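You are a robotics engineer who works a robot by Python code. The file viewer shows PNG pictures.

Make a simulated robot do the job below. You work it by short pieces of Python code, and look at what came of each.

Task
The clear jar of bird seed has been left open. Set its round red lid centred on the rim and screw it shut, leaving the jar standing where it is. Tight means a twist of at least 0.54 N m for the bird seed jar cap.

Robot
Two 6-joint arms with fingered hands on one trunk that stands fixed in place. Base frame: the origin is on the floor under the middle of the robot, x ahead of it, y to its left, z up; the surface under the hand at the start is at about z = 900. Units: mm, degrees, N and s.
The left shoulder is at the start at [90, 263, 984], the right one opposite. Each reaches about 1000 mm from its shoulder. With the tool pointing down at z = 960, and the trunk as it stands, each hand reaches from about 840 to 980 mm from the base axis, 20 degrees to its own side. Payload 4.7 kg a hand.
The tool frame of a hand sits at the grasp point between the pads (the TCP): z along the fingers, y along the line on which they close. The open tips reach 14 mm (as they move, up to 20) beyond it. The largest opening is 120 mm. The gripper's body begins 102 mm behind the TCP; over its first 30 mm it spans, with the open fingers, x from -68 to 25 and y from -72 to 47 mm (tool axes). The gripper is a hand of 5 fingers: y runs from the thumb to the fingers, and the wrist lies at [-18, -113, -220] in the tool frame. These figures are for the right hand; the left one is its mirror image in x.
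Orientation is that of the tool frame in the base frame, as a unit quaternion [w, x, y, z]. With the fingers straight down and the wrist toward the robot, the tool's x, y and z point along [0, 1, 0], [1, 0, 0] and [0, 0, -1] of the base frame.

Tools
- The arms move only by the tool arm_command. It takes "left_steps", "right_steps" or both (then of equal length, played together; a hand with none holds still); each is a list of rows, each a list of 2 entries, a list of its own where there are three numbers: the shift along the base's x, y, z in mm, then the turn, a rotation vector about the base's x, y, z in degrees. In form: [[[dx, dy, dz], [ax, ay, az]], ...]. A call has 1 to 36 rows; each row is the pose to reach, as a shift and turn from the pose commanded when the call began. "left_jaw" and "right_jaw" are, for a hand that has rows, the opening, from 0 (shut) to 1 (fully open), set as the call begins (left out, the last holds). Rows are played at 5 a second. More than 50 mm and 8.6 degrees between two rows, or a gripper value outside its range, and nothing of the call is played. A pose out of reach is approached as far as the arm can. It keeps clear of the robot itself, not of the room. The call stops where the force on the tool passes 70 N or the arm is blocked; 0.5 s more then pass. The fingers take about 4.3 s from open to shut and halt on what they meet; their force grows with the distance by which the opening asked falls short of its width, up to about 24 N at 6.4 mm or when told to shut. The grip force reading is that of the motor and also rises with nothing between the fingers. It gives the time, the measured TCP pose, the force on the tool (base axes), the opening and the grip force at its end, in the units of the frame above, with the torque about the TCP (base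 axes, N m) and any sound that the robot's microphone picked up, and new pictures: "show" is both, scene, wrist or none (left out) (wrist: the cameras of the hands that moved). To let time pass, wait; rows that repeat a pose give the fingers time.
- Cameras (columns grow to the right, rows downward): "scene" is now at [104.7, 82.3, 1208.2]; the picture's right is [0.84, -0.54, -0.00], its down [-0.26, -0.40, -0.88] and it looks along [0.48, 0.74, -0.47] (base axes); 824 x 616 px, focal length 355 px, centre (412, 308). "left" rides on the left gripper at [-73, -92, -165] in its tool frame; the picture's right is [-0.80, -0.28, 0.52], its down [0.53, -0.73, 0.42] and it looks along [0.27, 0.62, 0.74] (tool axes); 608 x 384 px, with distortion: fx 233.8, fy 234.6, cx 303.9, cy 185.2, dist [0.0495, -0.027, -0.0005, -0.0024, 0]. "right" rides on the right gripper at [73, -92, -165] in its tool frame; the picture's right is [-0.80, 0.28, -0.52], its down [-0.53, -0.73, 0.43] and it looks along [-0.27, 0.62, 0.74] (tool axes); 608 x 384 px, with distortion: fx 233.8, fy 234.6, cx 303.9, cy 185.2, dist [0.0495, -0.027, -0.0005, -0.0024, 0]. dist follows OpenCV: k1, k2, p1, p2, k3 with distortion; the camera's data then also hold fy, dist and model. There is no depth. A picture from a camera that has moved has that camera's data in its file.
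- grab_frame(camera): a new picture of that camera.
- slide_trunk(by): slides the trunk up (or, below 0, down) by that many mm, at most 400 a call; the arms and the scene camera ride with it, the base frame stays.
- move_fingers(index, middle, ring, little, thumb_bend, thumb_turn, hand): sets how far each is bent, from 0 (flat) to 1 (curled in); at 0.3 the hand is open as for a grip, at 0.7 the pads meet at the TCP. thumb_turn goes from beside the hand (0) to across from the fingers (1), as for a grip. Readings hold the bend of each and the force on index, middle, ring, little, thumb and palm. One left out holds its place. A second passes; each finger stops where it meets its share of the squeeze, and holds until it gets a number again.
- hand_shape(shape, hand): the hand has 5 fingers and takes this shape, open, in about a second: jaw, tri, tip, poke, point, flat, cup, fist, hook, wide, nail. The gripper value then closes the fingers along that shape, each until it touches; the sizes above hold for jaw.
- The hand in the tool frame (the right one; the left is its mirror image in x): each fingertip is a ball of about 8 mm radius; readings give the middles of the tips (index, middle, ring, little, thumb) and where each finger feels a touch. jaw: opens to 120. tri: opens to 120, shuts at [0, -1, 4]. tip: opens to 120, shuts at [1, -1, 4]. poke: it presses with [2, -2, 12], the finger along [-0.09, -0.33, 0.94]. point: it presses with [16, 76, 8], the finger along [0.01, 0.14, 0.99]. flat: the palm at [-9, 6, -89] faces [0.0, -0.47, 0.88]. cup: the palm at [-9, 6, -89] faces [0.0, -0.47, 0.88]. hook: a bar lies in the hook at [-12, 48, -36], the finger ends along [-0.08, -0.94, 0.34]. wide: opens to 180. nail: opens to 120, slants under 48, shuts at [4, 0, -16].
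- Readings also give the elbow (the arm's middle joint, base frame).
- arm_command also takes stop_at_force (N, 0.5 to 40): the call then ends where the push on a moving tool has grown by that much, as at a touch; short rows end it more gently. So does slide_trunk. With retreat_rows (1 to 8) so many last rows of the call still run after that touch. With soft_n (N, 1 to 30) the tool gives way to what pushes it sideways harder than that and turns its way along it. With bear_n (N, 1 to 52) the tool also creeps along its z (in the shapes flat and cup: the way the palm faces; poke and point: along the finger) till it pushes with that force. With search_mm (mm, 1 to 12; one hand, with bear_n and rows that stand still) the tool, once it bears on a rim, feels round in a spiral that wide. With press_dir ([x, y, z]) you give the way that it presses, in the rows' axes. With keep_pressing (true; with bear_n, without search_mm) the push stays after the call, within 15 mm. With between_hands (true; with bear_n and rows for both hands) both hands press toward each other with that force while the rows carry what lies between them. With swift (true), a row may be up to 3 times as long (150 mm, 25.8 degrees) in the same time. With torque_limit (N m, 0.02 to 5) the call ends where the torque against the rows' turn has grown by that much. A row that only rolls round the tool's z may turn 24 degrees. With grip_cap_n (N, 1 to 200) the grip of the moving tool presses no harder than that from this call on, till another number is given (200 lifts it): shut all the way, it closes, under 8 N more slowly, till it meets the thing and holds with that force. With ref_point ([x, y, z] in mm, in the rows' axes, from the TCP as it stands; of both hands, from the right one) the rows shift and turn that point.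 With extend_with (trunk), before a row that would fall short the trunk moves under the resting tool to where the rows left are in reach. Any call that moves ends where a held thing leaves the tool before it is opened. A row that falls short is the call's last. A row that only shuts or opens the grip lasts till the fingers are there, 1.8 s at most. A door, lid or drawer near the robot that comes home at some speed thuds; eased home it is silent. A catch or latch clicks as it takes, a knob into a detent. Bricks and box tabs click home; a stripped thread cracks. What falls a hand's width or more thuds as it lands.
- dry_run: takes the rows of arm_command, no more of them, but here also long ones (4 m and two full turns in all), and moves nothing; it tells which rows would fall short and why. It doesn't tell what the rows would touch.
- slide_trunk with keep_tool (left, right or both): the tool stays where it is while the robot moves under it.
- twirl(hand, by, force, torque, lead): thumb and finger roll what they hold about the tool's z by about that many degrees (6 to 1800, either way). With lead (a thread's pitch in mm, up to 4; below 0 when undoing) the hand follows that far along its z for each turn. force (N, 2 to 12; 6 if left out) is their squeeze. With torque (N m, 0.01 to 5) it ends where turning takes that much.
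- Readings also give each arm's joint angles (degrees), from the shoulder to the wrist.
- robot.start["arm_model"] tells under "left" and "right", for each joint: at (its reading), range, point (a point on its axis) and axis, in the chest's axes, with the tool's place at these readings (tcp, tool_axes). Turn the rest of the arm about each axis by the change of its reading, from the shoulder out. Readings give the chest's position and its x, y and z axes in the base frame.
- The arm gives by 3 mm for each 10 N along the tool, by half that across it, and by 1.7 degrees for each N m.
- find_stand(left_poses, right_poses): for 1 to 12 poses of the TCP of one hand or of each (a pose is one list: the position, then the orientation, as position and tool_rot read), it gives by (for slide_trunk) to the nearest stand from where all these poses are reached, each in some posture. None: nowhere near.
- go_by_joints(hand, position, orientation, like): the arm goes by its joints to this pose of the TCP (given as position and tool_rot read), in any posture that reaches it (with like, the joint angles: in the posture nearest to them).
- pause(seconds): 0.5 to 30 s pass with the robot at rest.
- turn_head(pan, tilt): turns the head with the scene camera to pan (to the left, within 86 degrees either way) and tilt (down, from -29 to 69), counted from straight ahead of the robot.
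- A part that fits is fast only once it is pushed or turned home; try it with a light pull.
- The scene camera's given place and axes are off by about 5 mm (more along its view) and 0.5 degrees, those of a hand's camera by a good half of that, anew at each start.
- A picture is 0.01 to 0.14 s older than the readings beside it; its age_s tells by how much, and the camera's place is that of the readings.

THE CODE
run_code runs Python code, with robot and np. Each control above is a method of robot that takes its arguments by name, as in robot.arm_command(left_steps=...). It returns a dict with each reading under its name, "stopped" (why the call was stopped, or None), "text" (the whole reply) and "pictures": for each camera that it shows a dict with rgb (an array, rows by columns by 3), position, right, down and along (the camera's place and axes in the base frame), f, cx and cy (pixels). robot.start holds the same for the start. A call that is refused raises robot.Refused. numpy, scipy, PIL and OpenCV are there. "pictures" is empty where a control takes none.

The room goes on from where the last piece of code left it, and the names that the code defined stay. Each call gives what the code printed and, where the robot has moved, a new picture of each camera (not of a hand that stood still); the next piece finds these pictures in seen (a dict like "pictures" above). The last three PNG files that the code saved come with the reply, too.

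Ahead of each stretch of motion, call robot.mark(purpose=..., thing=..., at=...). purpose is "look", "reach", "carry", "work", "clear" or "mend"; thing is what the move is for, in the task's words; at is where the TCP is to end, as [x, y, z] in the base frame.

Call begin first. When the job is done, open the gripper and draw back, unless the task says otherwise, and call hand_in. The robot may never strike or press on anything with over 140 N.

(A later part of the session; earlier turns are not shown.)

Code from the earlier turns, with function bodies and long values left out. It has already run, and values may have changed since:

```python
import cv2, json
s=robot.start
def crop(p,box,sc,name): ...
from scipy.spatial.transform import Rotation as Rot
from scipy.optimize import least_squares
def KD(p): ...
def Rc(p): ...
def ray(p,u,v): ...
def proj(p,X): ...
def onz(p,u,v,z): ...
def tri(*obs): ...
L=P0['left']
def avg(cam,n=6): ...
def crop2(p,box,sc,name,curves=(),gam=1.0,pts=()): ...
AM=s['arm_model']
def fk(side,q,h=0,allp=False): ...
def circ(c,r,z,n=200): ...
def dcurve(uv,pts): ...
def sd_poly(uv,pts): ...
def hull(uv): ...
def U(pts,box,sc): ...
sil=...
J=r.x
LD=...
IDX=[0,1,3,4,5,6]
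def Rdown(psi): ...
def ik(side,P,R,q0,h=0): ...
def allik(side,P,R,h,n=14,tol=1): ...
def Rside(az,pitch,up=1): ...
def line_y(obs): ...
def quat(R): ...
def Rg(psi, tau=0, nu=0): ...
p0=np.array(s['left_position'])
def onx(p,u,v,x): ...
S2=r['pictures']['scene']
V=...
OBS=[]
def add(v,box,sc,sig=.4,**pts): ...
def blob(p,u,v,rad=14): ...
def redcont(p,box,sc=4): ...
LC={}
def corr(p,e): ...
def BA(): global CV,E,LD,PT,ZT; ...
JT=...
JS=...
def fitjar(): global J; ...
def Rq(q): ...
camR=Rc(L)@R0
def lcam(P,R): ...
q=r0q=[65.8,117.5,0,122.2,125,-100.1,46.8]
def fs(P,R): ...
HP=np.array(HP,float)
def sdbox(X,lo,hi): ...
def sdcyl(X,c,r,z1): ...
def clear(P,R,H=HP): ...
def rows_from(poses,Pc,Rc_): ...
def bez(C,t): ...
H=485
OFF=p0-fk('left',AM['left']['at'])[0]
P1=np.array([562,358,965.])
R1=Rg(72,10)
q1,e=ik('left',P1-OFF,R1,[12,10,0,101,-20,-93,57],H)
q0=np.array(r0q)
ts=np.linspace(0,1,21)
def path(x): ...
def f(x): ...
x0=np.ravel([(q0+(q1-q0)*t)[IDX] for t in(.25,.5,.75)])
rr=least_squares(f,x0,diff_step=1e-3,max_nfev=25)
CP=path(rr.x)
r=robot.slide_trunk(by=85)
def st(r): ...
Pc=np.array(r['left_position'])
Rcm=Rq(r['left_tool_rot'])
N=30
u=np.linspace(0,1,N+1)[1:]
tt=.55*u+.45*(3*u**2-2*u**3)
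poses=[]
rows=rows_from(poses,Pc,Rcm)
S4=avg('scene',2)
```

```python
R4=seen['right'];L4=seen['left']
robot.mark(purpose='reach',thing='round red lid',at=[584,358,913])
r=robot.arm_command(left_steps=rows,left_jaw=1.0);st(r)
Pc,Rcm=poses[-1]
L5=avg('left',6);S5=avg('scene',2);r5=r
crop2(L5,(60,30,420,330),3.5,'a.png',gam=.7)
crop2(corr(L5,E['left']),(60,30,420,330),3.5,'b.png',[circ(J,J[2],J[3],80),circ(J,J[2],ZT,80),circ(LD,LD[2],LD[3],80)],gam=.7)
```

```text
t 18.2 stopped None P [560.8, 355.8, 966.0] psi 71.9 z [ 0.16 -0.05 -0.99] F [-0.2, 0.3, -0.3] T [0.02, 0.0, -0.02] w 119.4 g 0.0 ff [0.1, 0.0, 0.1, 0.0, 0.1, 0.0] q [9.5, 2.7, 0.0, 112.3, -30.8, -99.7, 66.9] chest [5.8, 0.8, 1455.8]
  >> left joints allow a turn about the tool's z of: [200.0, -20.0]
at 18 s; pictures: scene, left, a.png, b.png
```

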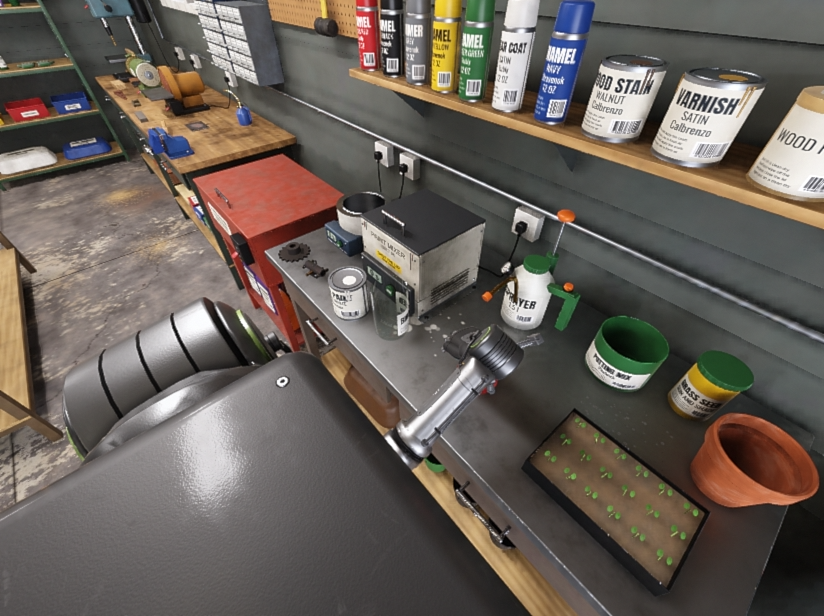

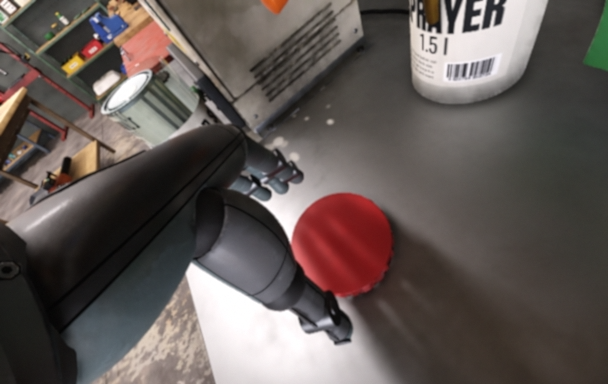

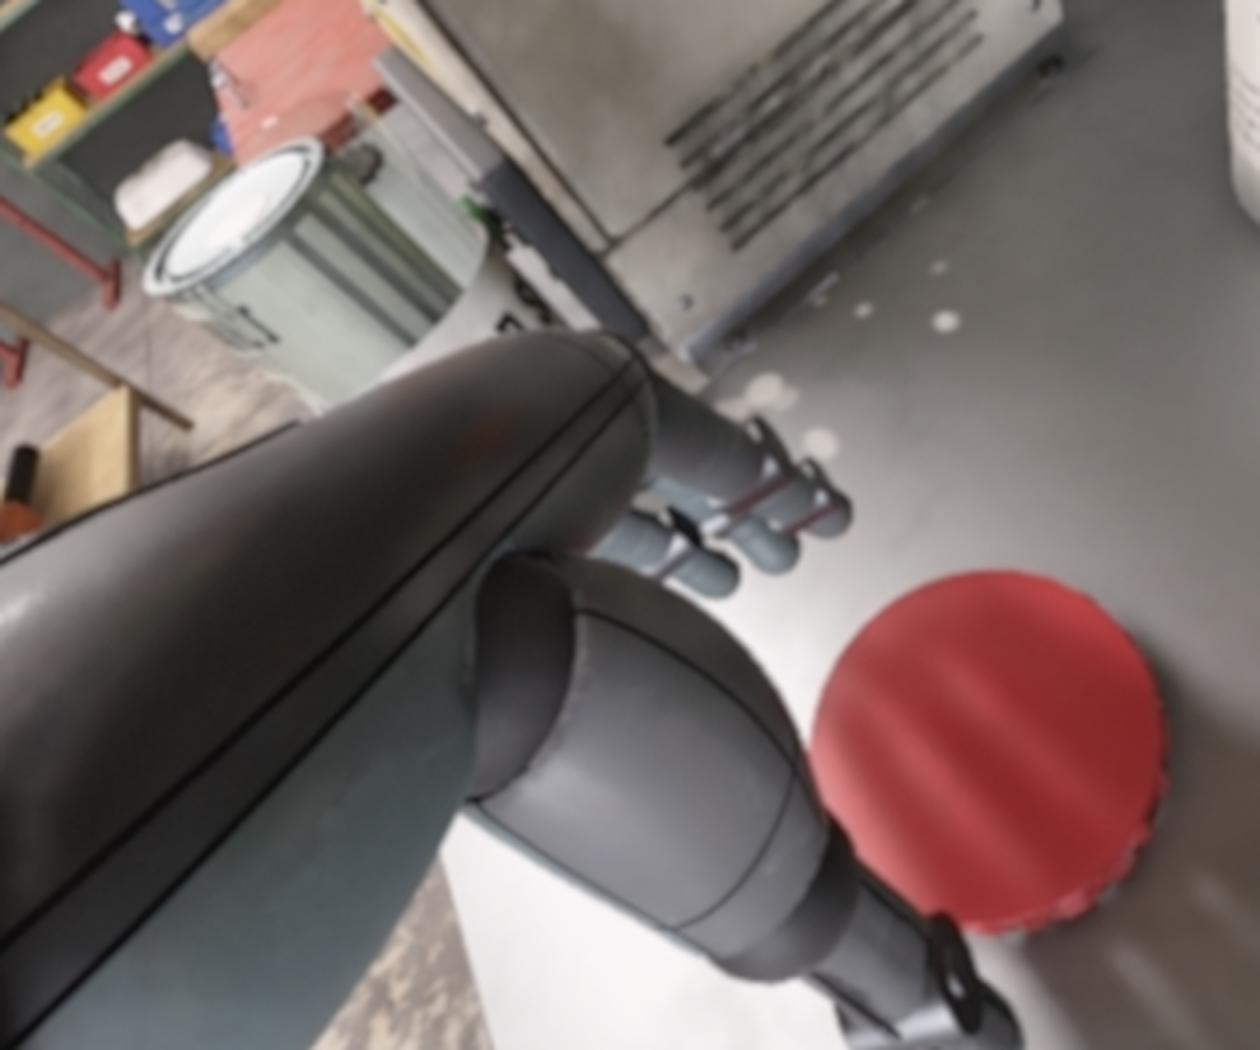

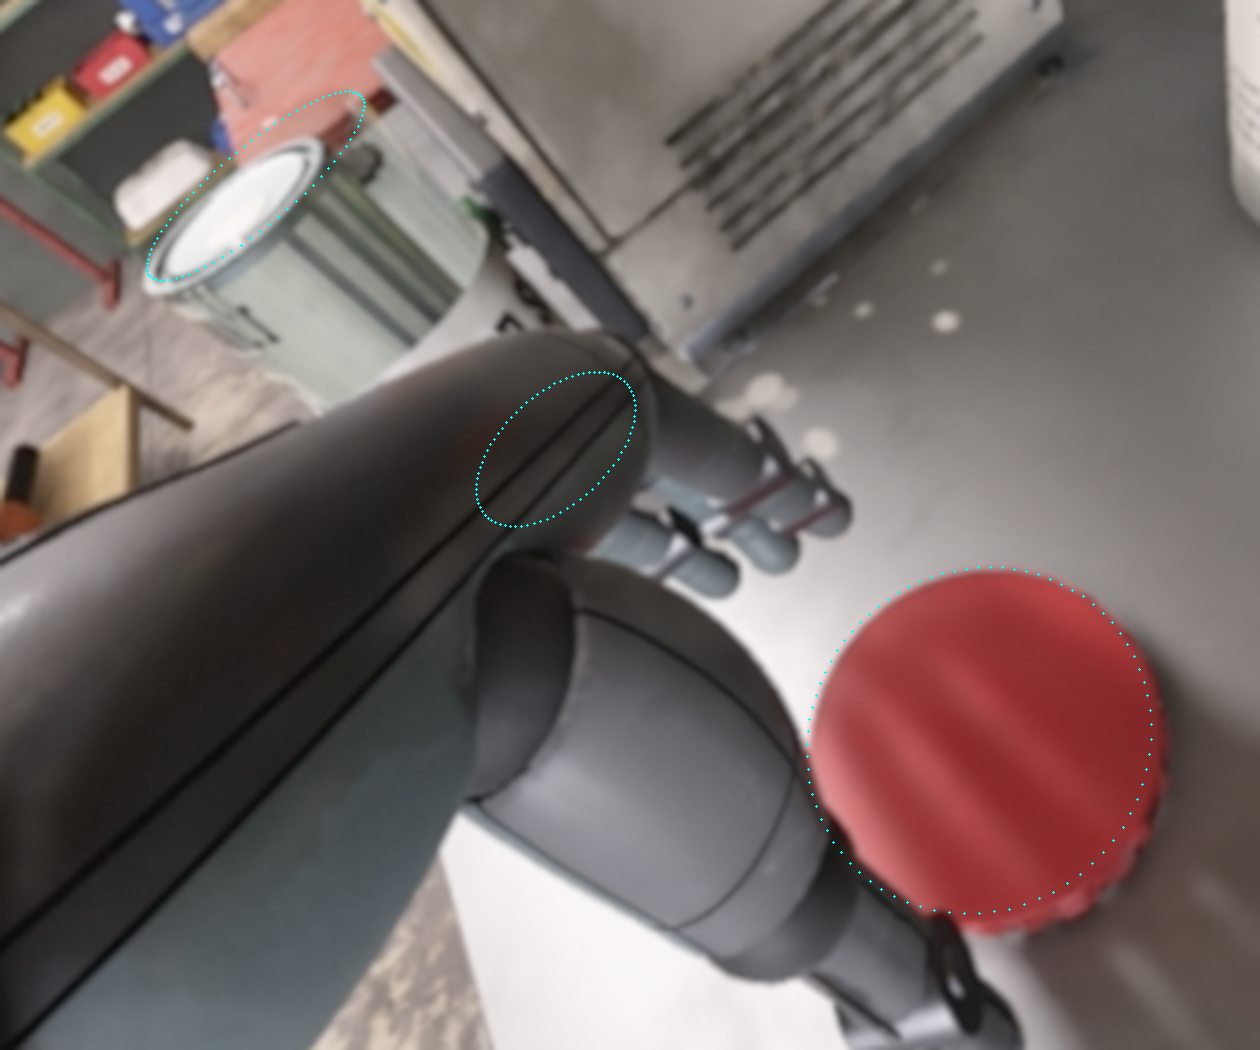

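```python
V['L5']=(L5,'left');V['R4']=(R4,'right');V['S4']=(S4,'scene')
add('L5',(60,30),3.5,sp2=(945,321),sp3=(820,442),sp4=(863,310),b2=(1049,65))
c=redcont(L5,(280,180,405,305));LC['L5']=c[~((c[:,0]<338)&(c[:,1]>240))]
for v in('R4','S4'):
    uv=proj(V[v][0],circ([578,360],75,910));b=np.r_[uv.min(0)-5,uv.max(0)+5].astype(int)
    c=redcont(V[v][0],b);LC[v]=c[c[:,0]>3]
BA()
JS['L5']=U([(400,134),(460,195),(220,340),(290,392)],(60,30),3.5);JT['L5']=U([(270,122),(353,102)],(60,30),3.5)
fitjar()
tips=np.array(r5['left_fingertips'])@Rq(r5['left_tool_rot']).T+r5['left_position']
def ball(p,X,r):
    d=X-p['position'];d/=np.linalg.norm(d);a=np.cross(d,[0,0,1]);a/=np.linalg.norm(a);b=np.cross(d,a);t=np.linspace(0,6.28,30)[:,None]
    return X+r*(a*np.cos(t)+b*np.sin(t))
crop2(CV['L5'],(230,130,400,360),5,'a.png',[ball(CV['L5'],X,8) for X in tips]+[circ(LD,LD[2],LD[3],80)],gam=.6)
crop2(CV['L5'],(90,40,250,160),7,'b.png',gam=.9)
```

```text
rms 0.6187381158049988 5.199009078180586
{'scene': array([ 1.83, -1.13, -9.01, -0.51, -0.29, -0.35]), 'left': array([ 0.28, -0.85, -1.83,  0.28,  0.08, -0.3 ]), 'right': array([ 0.94,  1.16, -1.2 ,  0.04,  0.13,  0.05])}
lid [579.75 359.67  52.78 914.59 899.11] [0.67 0.59 0.2  1.26 1.25]
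sp1 [545.51 478.96 899.09] [0.1, 0.3, 0.2, 0.2, 0.2]
sp2 [690.24 513.62 899.25] [0.1, 0.3, 0.1, 0.2, 0.2, 0.3]
sp3 [613.69 507.83 899.23] [0.2, 0.2, 0.2, 0.1, 0.6]
sp4 [673.17 555.9  899.2 ] [0.1, 0.2, 0.1, 0.2, 0.3]
b1 [621.14 597.6  904.09] [0.1, 0.1, 0.2, 0.2]
b2 [830.58 597.12 904.66] [0.0, 0.2, 0.1, 0.3, 0.0]
noz [ 648.57  419.81 1096.16] [0.7, 0.6, 0.3, 0.4, 0.2]
scr [ 614.44  609.67 1108.91] [0.2, 0.1, 0.3]
lab1 [499.97 582.69 921.97] [0.2, 0.0, 0.5, 0.3]
lab2 [ 501.54  585.39 1000.96] [0.3, 0.2, 0.1]
lab3 [ 558.23  662.89 1001.  ] [0.2, 0.0, 0.1, 0.6]
tin [ 475.05  768.55 1019.74] [0.1, 0.1, 0.1]
mix [563.61 703.78 973.52] [0.7, 0.4, 0.3]
mtf [ 597.22  608.9  1138.85] [0.3, 0.6, 0.2]
knob [ 920.3   417.85 1209.01] [0.1, 0.0, 0.2, 0.2]
btn [ 845.28  318.87 1081.34] [0.1, 0.6, 0.5, 0.4, 0.3, 0.2, 0.6]
mtb [ 850.83  610.18 1137.29] [0.7, 1.2, 0.3]
[ 516.84  635.23   49.35 1059.03] [ 0.34  0.19  0.05  0.48  0.84  0.53  0.17 -0.21 -0.1  -0.1  -0.02  0.73  0.21 -0.55  0.8   0.57 -0.22  2.19 -0.16 -0.17 -0.1   0.19  0.36  0.01 -1.11  0.74
  0.44  0.53  1.2   0.55 -0.07 -0.1   1.28  0.82  1.21  0.15 -0.81 -0.67  0.18  0.86  0.16  0.24  0.66  1.51 -0.87 -0.22  0.13  0.62 -0.06  0.14 -1.19 -1.94
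 -1.68 -2.25  2.66  1.14 -0.03]
at 18 s; pictures: a.png, b.png
```

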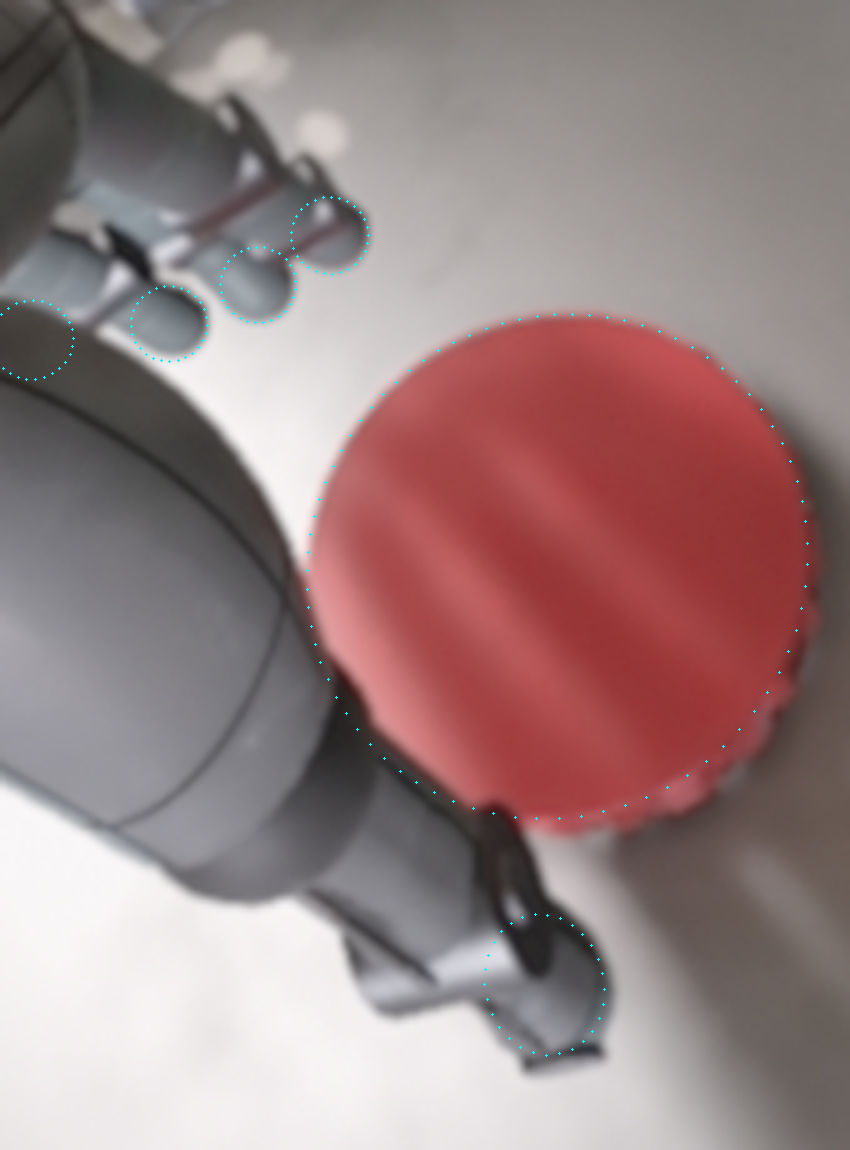

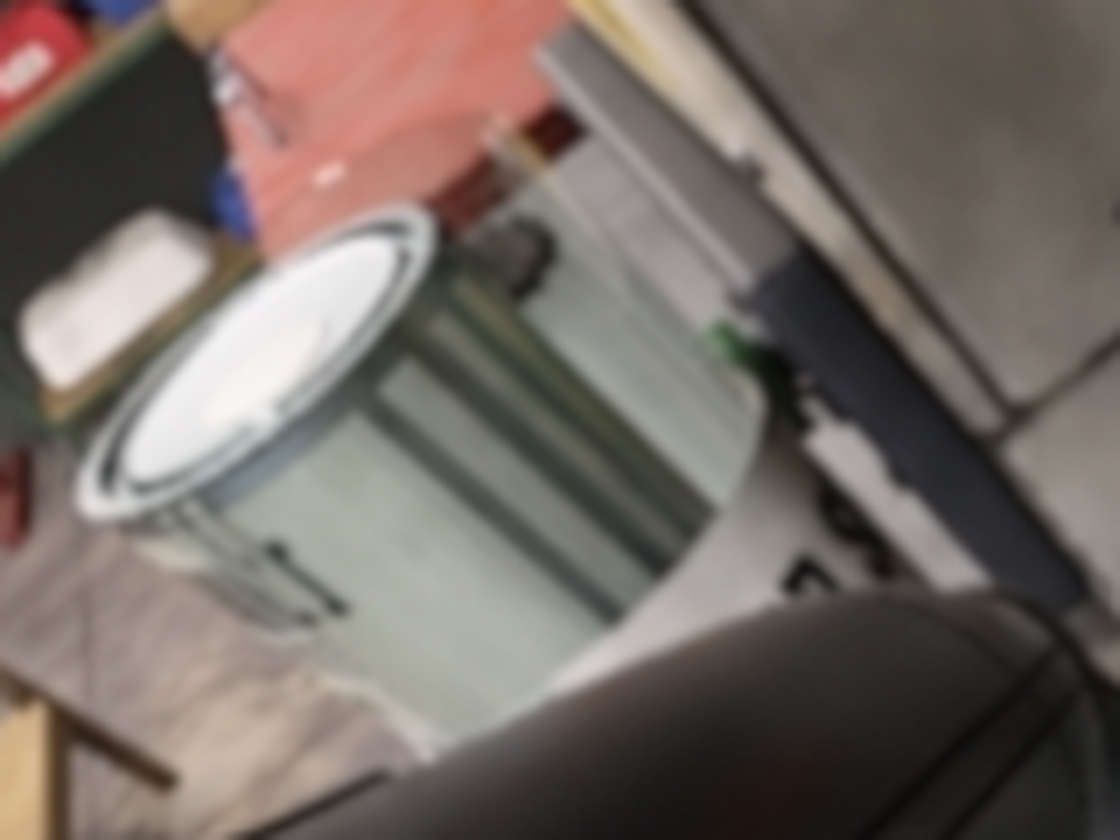

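```python
from scipy.spatial.transform import Slerp
def cur(r): return np.array(r['left_position']),Rq(r['left_tool_rot'])
def xy(psi): a=np.radians(psi);return np.array([-np.sin(a),np.cos(a),0]),np.array([np.cos(a),np.sin(a),0])
def tipsW(r):
    P,R=cur(r);return np.array(r['left_fingertips'])@R.T+P
def sl(Ra,Rb,t): return Slerp([0,1],Rot.from_matrix([Ra,Rb]))(float(np.clip(t,0,1))).as_matrix()
Pm,Rm=cur(r);ex,ey=xy(74)
Pg=np.array([LD[0],LD[1],917.5])-5*ex+.5*ey;Rgr=Rg(74,9.5)
poses=[(bez([Pm,np.r_[Pg[:2],952],np.r_[Pg[:2],940],Pg],t),sl(Rm,Rgr,t*1.5)) for t in np.linspace(0,1,9)[1:]]
r=robot.arm_command(left_steps=rows_from(poses,Pm,Rm),stop_at_force=6);st(r)
print(Pg,tipsW(r),np.linalg.norm(tipsW(r)[:,:2]-LD[:2],axis=1))
L6=avg('left',6);r6=r
```

```text
rows 8 max step 9.5 0.4
t 21.1 stopped None P [584.1, 359.0, 917.2] psi 74.2 z [ 0.16 -0.05 -0.99] F [0.0, 0.7, 0.2] T [0.0, -0.01, -0.01] w 119.4 g 0.0 ff [0.0, 0.0, 0.0, 0.0, 0.0, 0.0] q [10.8, 2.7, 0.0, 101.8, -31.0, -93.4, 73.5] chest [5.9, 0.8, 1455.8]
  >> left joints allow a turn about the tool's z of: [210.0, -30.0]
[584.69 358.77 917.5 ] [[609.76 421.99 913.92]
 [591.51 427.57 910.42]
 [571.46 433.77 912.17]
 [549.69 437.77 929.98]
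 [565.54 292.43 913.78]] [69.17 68.91 74.56 83.69 68.72]
at 21 s; pictures: scene, left
```

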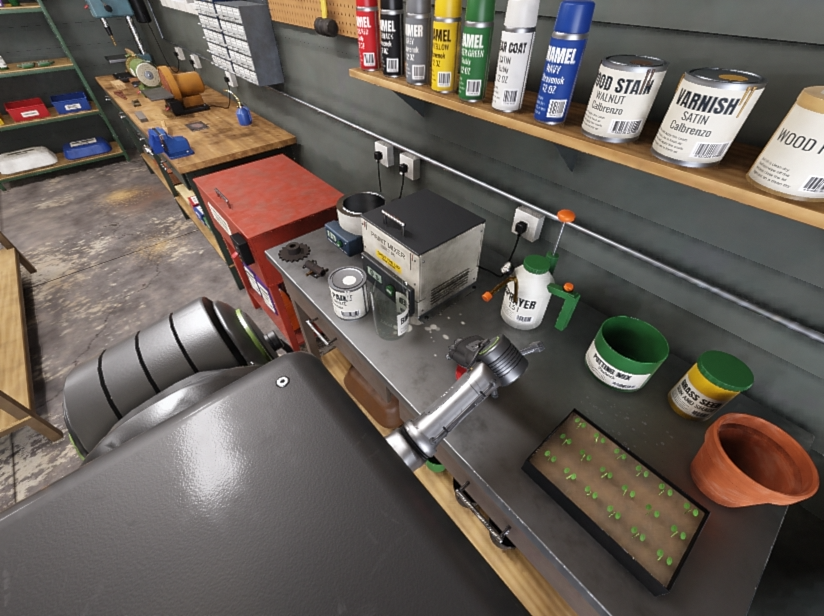

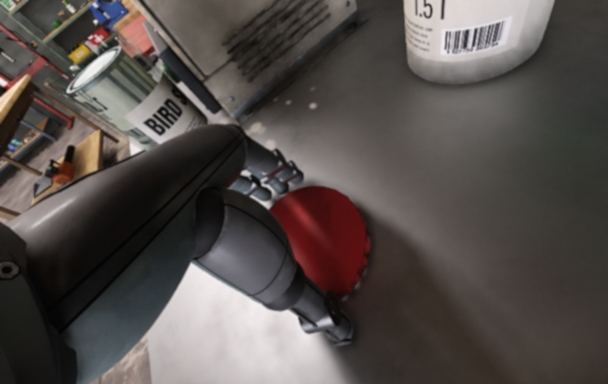

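```python
C=corr(L6,E['left'])
crop2(C,(230,130,400,360),5,'a.png',[ball(C,X,8) for X in tipsW(r)]+[circ(LD,LD[2],LD[3],80),circ(LD,LD[2],ZT,80)],gam=.55)
crop2(C,(50,10,340,180),4.5,'b.png',gam=.8)
```

```text
at 21 s; pictures: a.png, b.png
```

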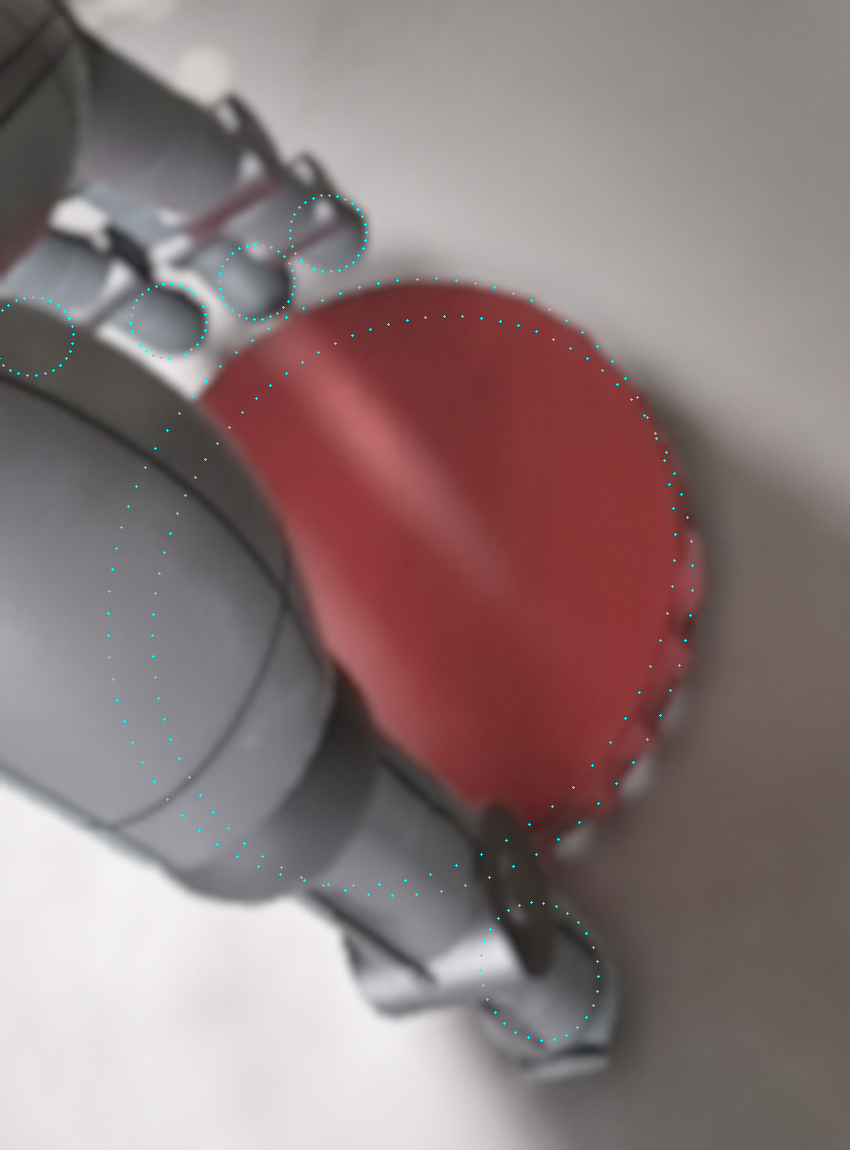

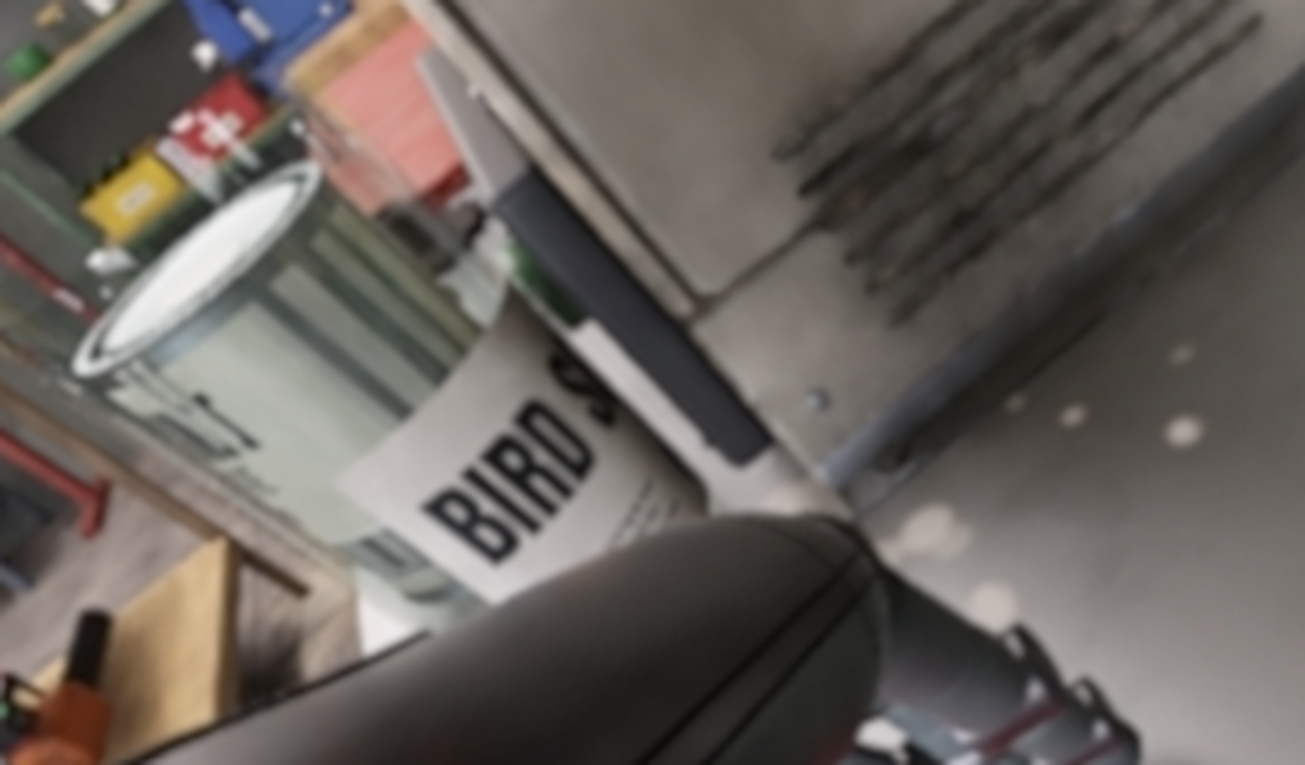

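```python
r=robot.arm_command(left_steps=[[[0,0,-0.8],[0,0,0]]]*5,left_jaw=0.68,grip_cap_n=16);st(r)
print(r['left_fingertips'],r['left_bend']);print(tipsW(r),np.linalg.norm(tipsW(r)[:,:2]-LD[:2],axis=1))
L7=avg('left',6);r7=r
C=corr(L7,E['left'])
crop2(C,(230,130,400,360),5,'a.png',[ball(C,X,8) for X in tipsW(r)]+[circ(LD,LD[2],LD[3],80),circ(LD,LD[2],ZT,80)],gam=.55)
for p,rr_ in((L,s),(L5,r5),(L6,r6),(L7,r7)):
    P,R=cur(rr_);print(R.T@(p['position']-P),np.degrees(Rot.from_matrix(Rc(p)@R@camR.T).as_rotvec()))
```

```text
t 23.1 stopped None P [584.9, 358.2, 917.4] psi 74.2 z [ 0.16 -0.05 -0.99] F [-0.1, 0.7, 0.9] T [-0.09, 0.06, 0.0] w 100.4 g 15.9 ff [7.4, 5.4, 1.1, 0.0, 14.5, 0.1] q [10.8, 2.6, 0.0, 101.7, -31.0, -93.3, 73.6] chest [5.7, 0.6, 1455.9]
  >> left_mean force: [-0.17, 0.14, 0.46]
  >> left_touch: [[-5.1, 53.0, 5.2], [13.3, 53.1, 3.7], [30.2, 47.7, 1.4], -, [-1.1, -52.1, 5.3]]
  >> right_mean force: [0.05, -0.02, 0.26]
  >> left joints allow a turn about the tool's z of: [210.0, -30.0]
[[-8.1, 58.6, 4.7], [12.5, 59.3, 4.1], [33.7, 54.2, 0.4], [49.7, 56.2, -16.8], [-1.2, -59.4, 3.0]] [0.37, 0.36, 0.4, 0.41, 0.36, 0.98]
[[609.31 412.18 913.92]
 [589.85 418.41 911.1 ]
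 [567.76 419.37 911.26]
 [550.4  426.42 925.57]
 [570.32 300.58 914.83]] [60.26 59.61 60.9  72.92 59.83]
[ -73.24  -91.66 -166.83] [-0.  0. -0.]
[ -74.34  -91.3  -165.11] [-0.2   0.21 -0.08]
[ -74.6   -92.77 -166.55] [-0.15  0.06 -0.05]
[ -73.57  -92.97 -165.92] [-0.16  0.09 -0.04]
at 23 s; pictures: scene, left, a.png
```

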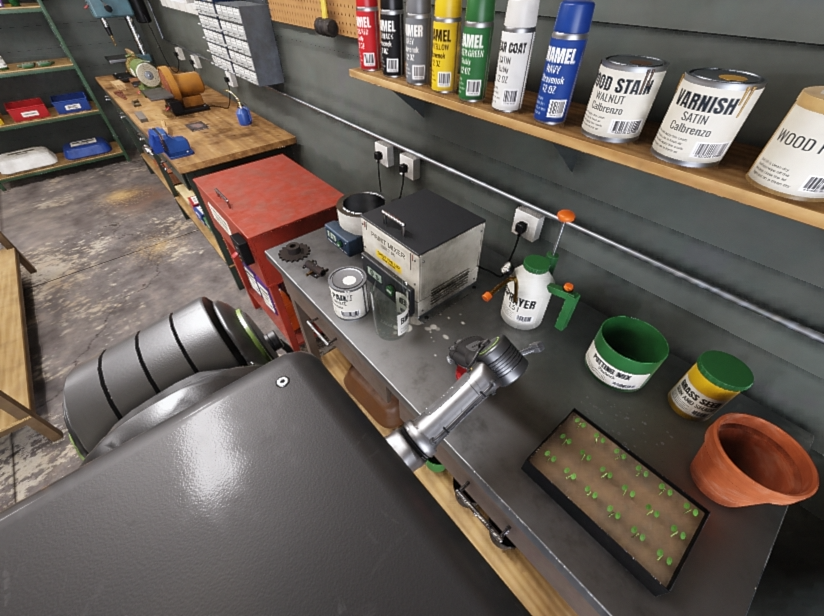

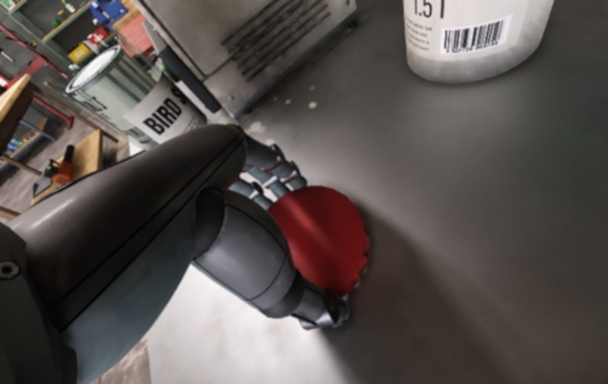

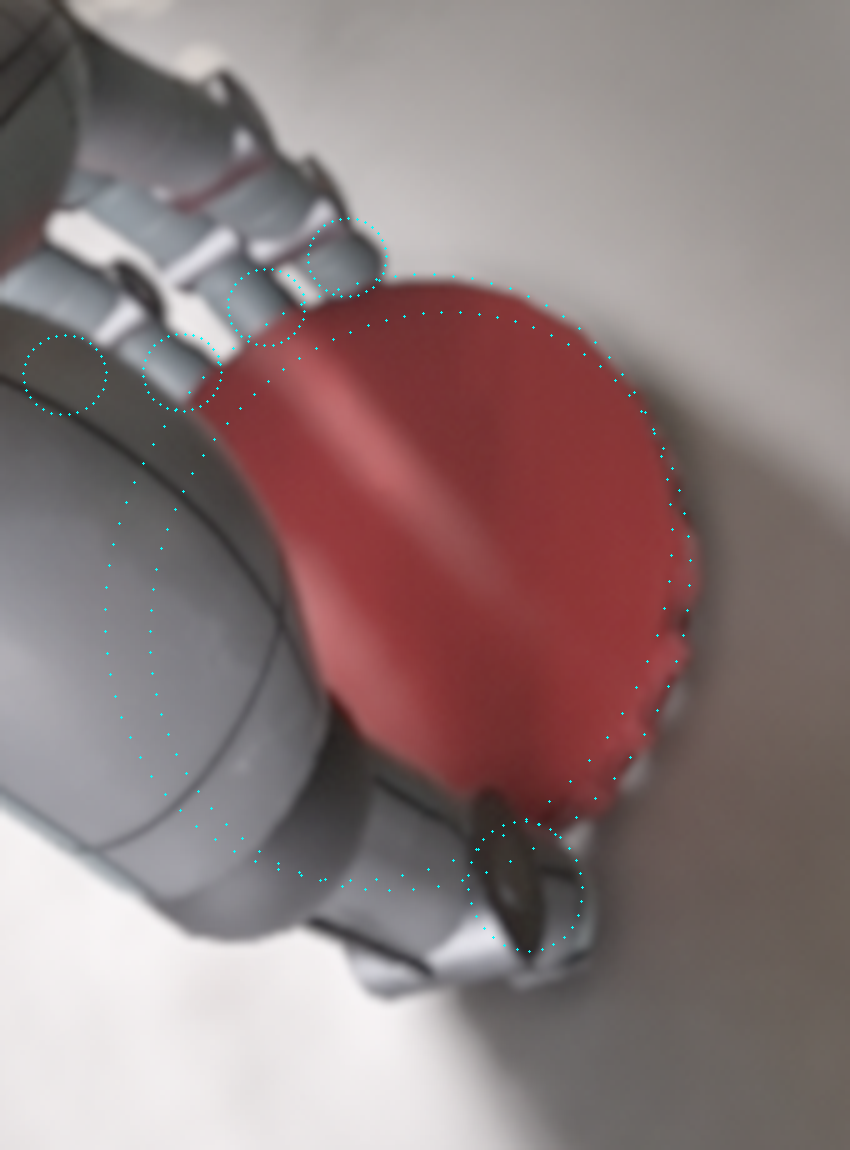

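```python
robot.mark(purpose='reach',thing='round red lid',at=[585,358,914])
r=robot.arm_command(left_steps=[[[0,0,-1.5],[0,0,0]],[[0,0,-3.4],[0,0,0]]],left_jaw=0.89);st(r)
r=robot.arm_command(left_steps=[[[0,0,0],[0,0,0]]]*2,left_jaw=0.68,grip_cap_n=16);st(r)
print(r['left_fingertips'],r['left_bend']);print(tipsW(r),np.linalg.norm(tipsW(r)[:,:2]-LD[:2],axis=1))
L8=avg('left',6);r8=r
```

```text
t 24.1 stopped None P [584.1, 359.6, 915.8] psi 74.3 z [ 0.16 -0.04 -0.99] F [-0.2, -1.0, 3.7] T [0.26, 0.01, 0.03] w 104.3 g 0.0 ff [0.0, 4.2, 0.0, 0.0, 0.1, 0.1] q [10.7, 2.5, 0.0, 101.4, -31.5, -92.8, 73.7] chest [4.1, 0.7, 1455.4]
  >> left_touch: [-, [18.0, 61.6, 12.8], -, -, -]
  >> left joints allow a turn about the tool's z of: [210.0, -40.0]
t 25.3 stopped None P [584.3, 358.3, 916.2] psi 74.2 z [ 0.16 -0.04 -0.99] F [-0.1, -0.1, 4.8] T [0.22, 0.0, -0.02] w 100.4 g 15.8 ff [8.3, 9.2, 1.6, 0.0, 14.9, 0.1] q [10.6, 2.5, 0.0, 101.3, -31.7, -92.7, 73.6] chest [5.8, 2.1, 1455.8]
  >> left_mean force: [0.03, -0.47, 4.78]
  >> left_touch: [[-5.1, 52.9, 4.7], [14.3, 56.6, 8.2], [30.0, 47.0, 1.2], -, [-0.2, -52.7, 3.1]]
  >> right_mean force: [0.01, -0.25, -0.02]
  >> left joints allow a turn about the tool's z of: [210.0, -40.0]
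[[-7.4, 58.2, 5.7], [13.4, 58.2, 3.9], [33.3, 53.5, 0.3], [50.5, 53.8, -16.0], [-0.6, -58.5, 4.3]] [0.37, 0.37, 0.41, 0.42, 0.36, 0.98]
[[608.05 412.11 912.29]
 [588.02 417.78 910.66]
 [567.28 418.74 910.91]
 [548.43 424.26 924.18]
 [569.67 301.68 911.55]] [59.59 58.7  60.38 71.78 58.85]
at 25 s; pictures: scene
```

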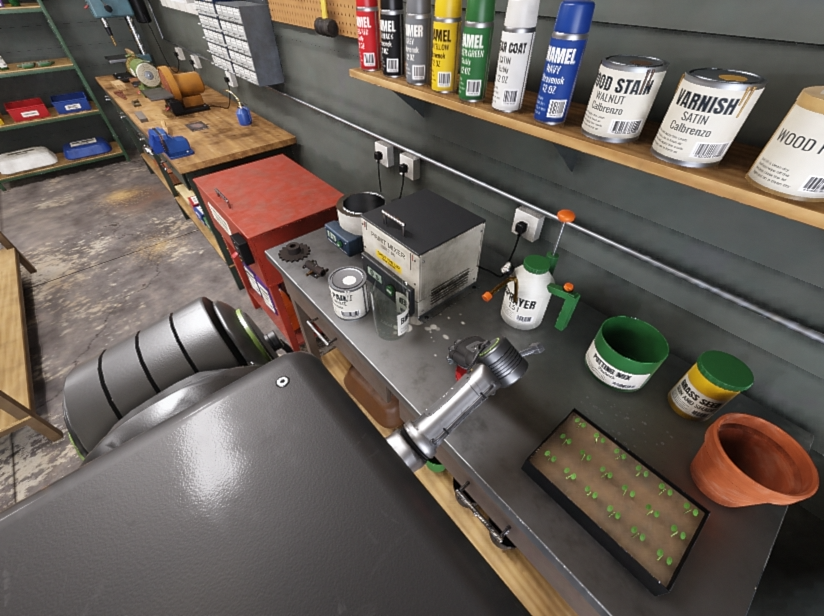

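```python
V['L6']=(L6,'left');V['L8']=(L8,'left')
add('L6',(50,10),4.5,sp2=(1183,431),sp3=(993,605),sp4=(1072,416),lab2=(337,481))
def enh(p,box,sc,name,curves=()):
    q=dict(p);a=np.log(np.asarray(p['rgb'],np.float32)+8);b=cv2.GaussianBlur(a,(0,0),2.0);q['rgb']=np.clip(np.exp(a+1.2*(a-b))-8,0,255)
    crop2(q,box,sc,name,curves,gam=.7)
enh(L6,(30,10,220,160),6.5,'a.png')
enh(S2,(335,50,425,180),8,'b.png')
enh(S5,(360,270,425,345),14,'c.png')
```

```text
at 25 s; pictures: a.png, b.png, c.png
```

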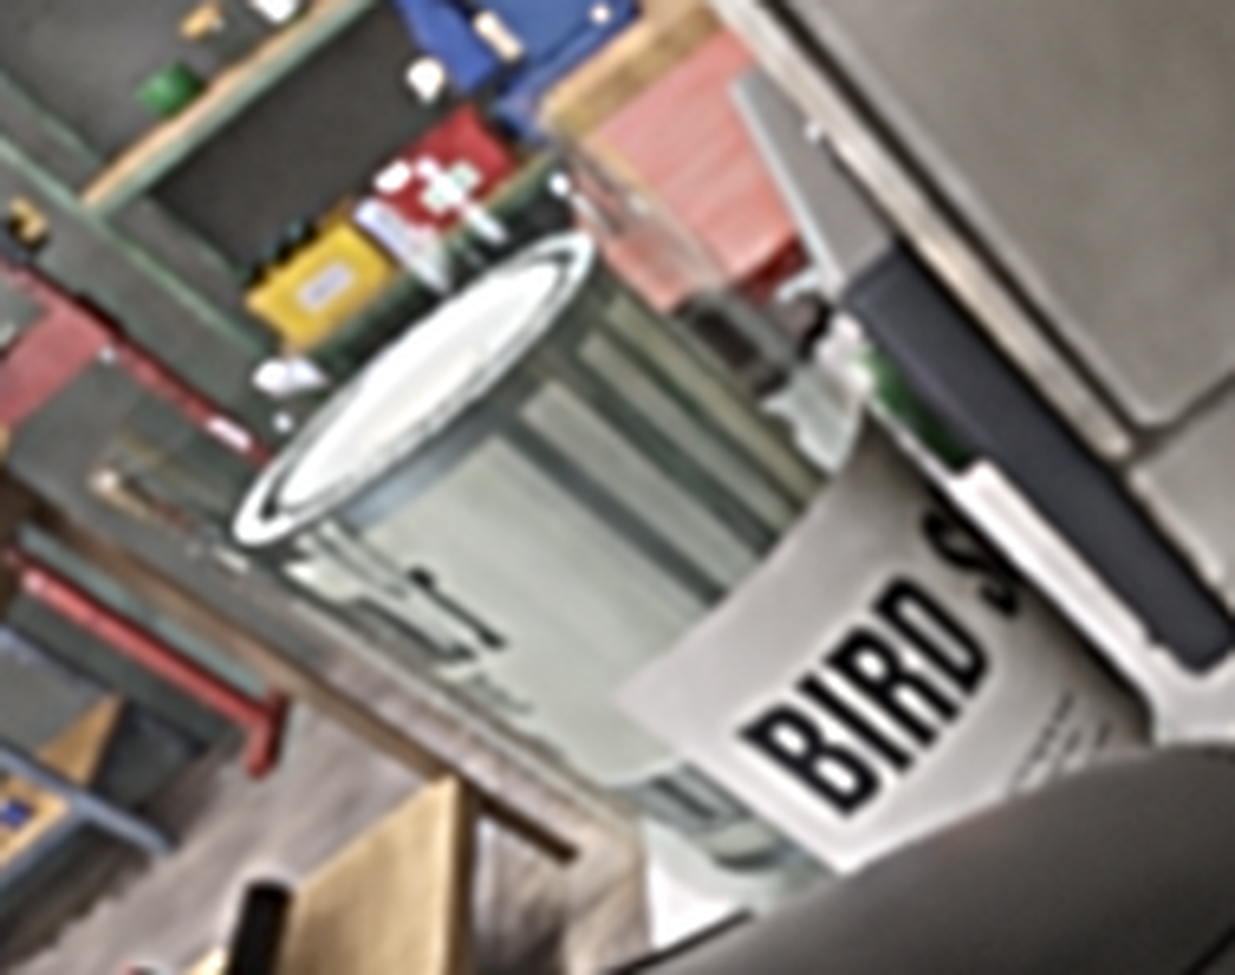

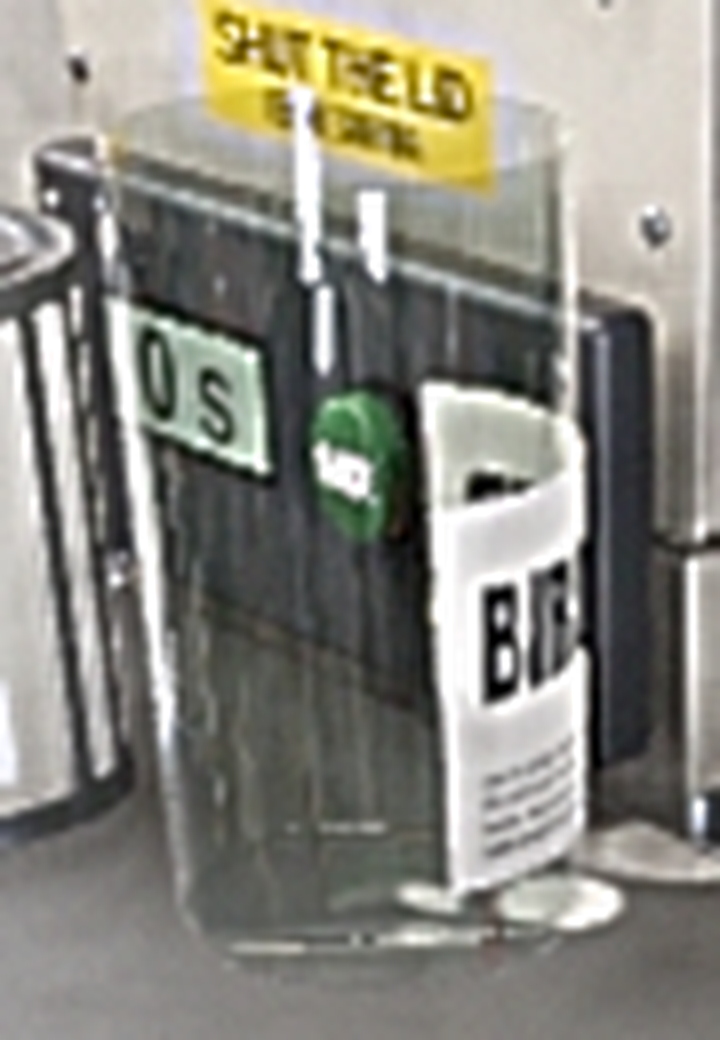

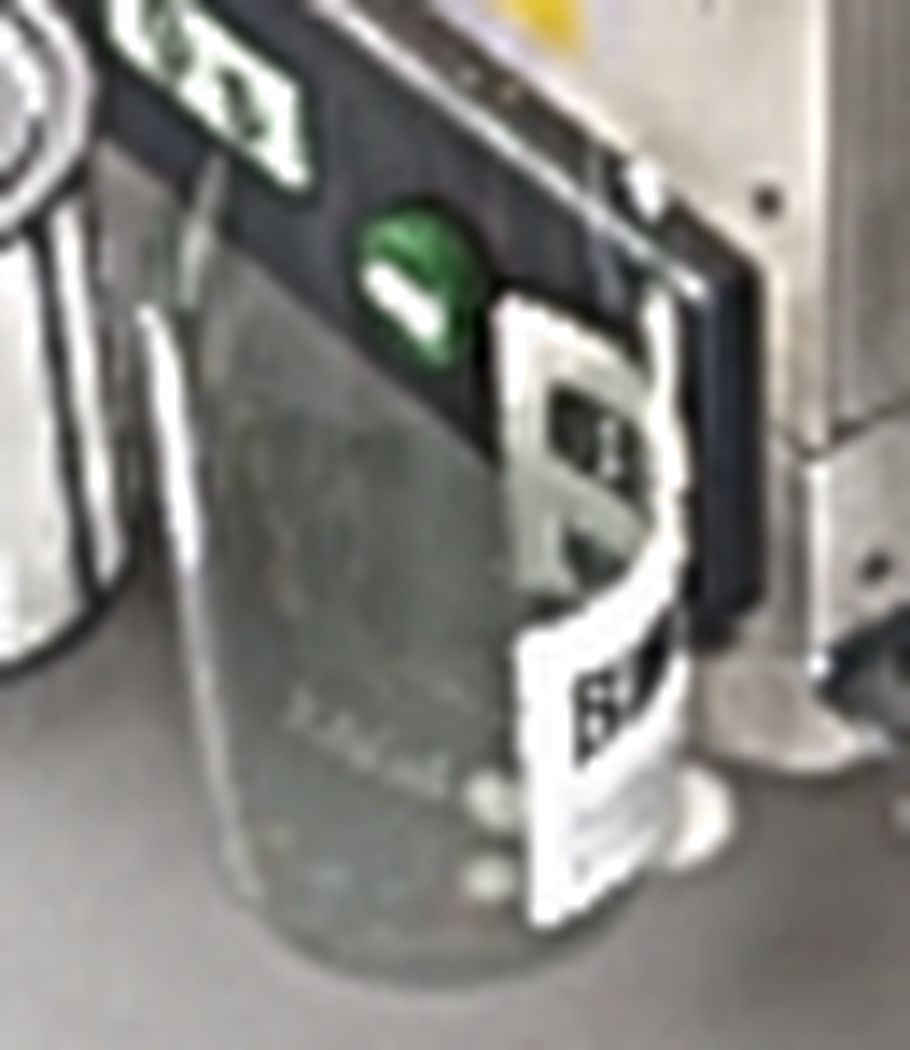

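```python
add('L8',(50,10),4.5);V.pop('L8',None)
def BA():
    global E,PT,LD,ZT,CV
    names=[n for n in dict.fromkeys(o[1] for o in OBS) if sum(o[1]==n for o in OBS)>1]
    X0=[tri(*[(V[v][0],*uv) for v,m,uv,_ in OBS if m==n])[0] for n in names];vs=list(V);nv=6*len(vs)
    sg=np.array([3,3,6,.4,.4,.4]+[2,2,3,.25,.25,.25]*2);sv=np.array([.5,.5,.5,.07,.07,.07])
    def un(x):
        E=dict(scene=x[:6],left=x[6:12],right=x[12:18]);ev=x[23:23+nv].reshape(-1,6)
        return E,x[18:23],dict(zip(names,x[23+nv:].reshape(-1,3))),{v:corr(V[v][0],E[V[v][1]]+e) for v,e in zip(vs,ev)},ev
    def f(x):
        E,l,P,C,ev=un(x)
        res=[x[:18]/sg,(ev/sv).ravel(),[(l[4]-900)/.5]]
        res+=[(proj(C[v],P[n])[0]-uv)/(s_*.7) for v,n,uv,s_ in OBS if n in P]
        res+=[[(P[n][2]-l[4])/.5] for n in P if n.startswith('sp')]
        res+=[sd_poly(hull(proj(C[v],np.r_[circ(l,l[2],l[3],60),circ(l,l[2],l[4],60)])),c)/1. for v,c in LC.items()]
        return np.concatenate(res)
    x0=np.r_[np.zeros(18),579,360,53,915,900,np.zeros(nv),np.ravel(X0)]
    def jac(x):
        f0=f(x);I=np.eye(len(x));return np.array([(f(x+I[i]*.01)-f0)/.01 for i in range(len(x))]).T
    r=least_squares(f,x0,jac=jac,loss='soft_l1',f_scale=2,max_nfev=12)
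    E,LD,PT,CV,ev=un(r.x);ZT=LD[4]
    print('rms',np.sqrt(np.mean(r.fun**2)),np.abs(r.fun).max());print(E);print('lid',LD)
    for n in PT:print(n,PT[n],[round(float(np.linalg.norm(proj(CV[v],PT[n])[0]-uv)),1) for v,m,uv,_ in OBS if m==n])
BA()
JS={'S1':sil[[0,1,2,4,5,6]],'S2':U([(92,150),(103,250),(130,520),(158,730),(178,900),(572,150),(578,280),(586,480),(588,800)],(335,50),8),
    'S3':U([(392,425),(415,570),(447,770),(723,420),(724,600)],(319,214),8),
    'L5':U([(400,134),(460,195),(220,340),(290,392)],(60,30),3.5),
    'L6':U([(95,490),(230,572),(400,690),(550,788),(590,140),(695,240),(960,505),(1060,610),(1145,705)],(30,10),6.5)}
JT['L5']=U([(270,122)],(60,30),3.5);JT['L6']=U([(270,372),(392,175),(100,475),(545,108)],(30,10),6.5)
fitjar()
cs=[circ(J,J[2],J[3],80),circ(J,J[2],1001,80)]
enh(CV['L6'],(30,10,220,160),6.5,'a.png',cs)
enh(CV['S2'],(335,50,425,180),8,'b.png',cs)
Pg,Rgr=cur(r8);Pg=np.array([584.4,358.8,916.])
lidT=Rgr.T@(np.array([LD[0],LD[1],900])-Pg);nT=Rgr.T@np.array([0,0,1.]);print(lidT,nT)
def Rpsi(psi): return Rot.from_euler('z',psi-74.2,degrees=True).as_matrix()@Rgr
for P,psi in (([450,570,1090],80),([440,600,1090],85),([470,590,1090],85),([480,540,1090],70),([519,633,1088],92),([519,633,1060],96)):
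    c=lcam(P,Rpsi(psi));q,e=ik('left',np.array(P)-OFF,Rpsi(psi),[8,45,0,112,10,-105,90],H)
    print(P,psi,proj(c,circ(J,50,1058,4)).round(0).tolist(),q.round(0),round(e,1))
```

```text
rms 1.9842248736814838 16.28202284043664
{'scene': array([ 0.15, -0.15, -0.66, -0.13, -0.29,  0.37]), 'left': array([-0.08, -0.11,  0.63,  0.64, -0.13,  0.21]), 'right': array([ 0.01,  0.  , -0.03,  0.07,  0.23,  0.22])}
lid [577.61 359.62  52.67 913.5  898.5 ]
sp1 [544.92 481.11 891.56] [0.2, 0.3, 0.3, 0.2, 0.3]
sp2 [690.19 517.21 892.33] [0.3, 0.2, 0.6, 0.3, 0.6, 0.4, 0.5]
sp3 [613.06 512.39 890.83] [0.9, 0.7, 0.7, 0.6, 0.7, 0.3]
sp4 [673.27 561.49 890.36] [0.8, 0.4, 0.6, 0.6, 0.5, 0.4]
b1 [620.24 602.   892.82] [1.0, 1.0, 0.1, 0.2]
b2 [832.33 604.14 894.1 ] [0.5, 1.1, 0.2, 0.5, 1.1]
noz [ 646.57  423.51 1089.78] [1.3, 1.9, 0.3, 0.1, 1.7]
scr [ 614.2   614.74 1098.34] [0.9, 0.5, 0.3]
lab1 [498.64 586.11 911.09] [1.1, 0.7, 0.6, 0.2]
lab2 [498.15 590.84 991.67] [1.9, 1.5, 1.3, 1.2]
lab3 [557.28 667.95 988.99] [0.5, 0.7, 0.1, 0.5]
tin [ 467.77  769.19 1008.23] [1.9, 1.3, 1.2]
mix [555.83 705.23 962.68] [2.2, 1.7, 1.5]
mtf [ 596.45  614.22 1128.2 ] [0.5, 0.3, 0.4]
knob [ 920.35  424.16 1202.05] [1.2, 2.1, 2.4, 0.5]
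btn [ 849.29  324.16 1073.73] [1.4, 0.4, 4.3, 2.7, 0.4, 0.2, 1.4]
mtb [ 829.93  604.86 1134.5 ] [2.4, 0.4, 1.8]
[ 512.68  635.17   49.45 1050.84] [ 1.31  1.14  0.63  1.01  0.82  0.46  0.03 -0.43  1.42  1.44  1.11  1.94  0.05 -1.27  0.58  0.56 -3.11  4.27 -2.77 -0.99  0.3   0.16  0.39  0.73  0.74  0.2
 -1.54 -0.79 -0.63 -0.54  0.41  0.01  0.92  0.11 -0.99 -1.39 -0.61  0.42  1.3  -0.61 -0.72 -2.53 -3.18 -0.02 -0.75 -1.37  0.62  0.13  0.48  1.06  0.24 -0.46
 -0.19  0.66  0.54 -1.65  2.7 ]
[ 9.28 -1.19 14.67] [-0.16  0.01 -0.99]
[450, 570, 1090] 80 [[376.0, 142.0], [318.0, 144.0], [302.0, 193.0], [365.0, 198.0]] [  -0.   53.    0.  129.   18. -114.   99.] 0.0
[440, 600, 1090] 85 [[411.0, 156.0], [345.0, 152.0], [325.0, 207.0], [397.0, 220.0]] [  -2.   58.    0.  127.   21. -112.  106.] 0.0
[470, 590, 1090] 85 [[379.0, 165.0], [319.0, 161.0], [298.0, 214.0], [362.0, 228.0]] [   3.   52.    0.  124.   17. -115.  100.] 0.0
[480, 540, 1090] 70 [[322.0, 146.0], [273.0, 155.0], [262.0, 201.0], [317.0, 196.0]] [   3.   49.    0.  129.   15. -111.   88.] 0.0
[519, 633, 1088] 92 [[361.0, 225.0], [301.0, 204.0], [268.0, 266.0], [329.0, 302.0]] [  10.   51.    0.  111.   14. -113.   99.] 0.0
[519, 633, 1060] 96 [[356.0, 215.0], [293.0, 190.0], [252.0, 254.0], [313.0, 298.0]] [  10.   47.    0.  108.   10. -113.  100.] 0.0
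at 25 s; pictures: a.png, b.png
```

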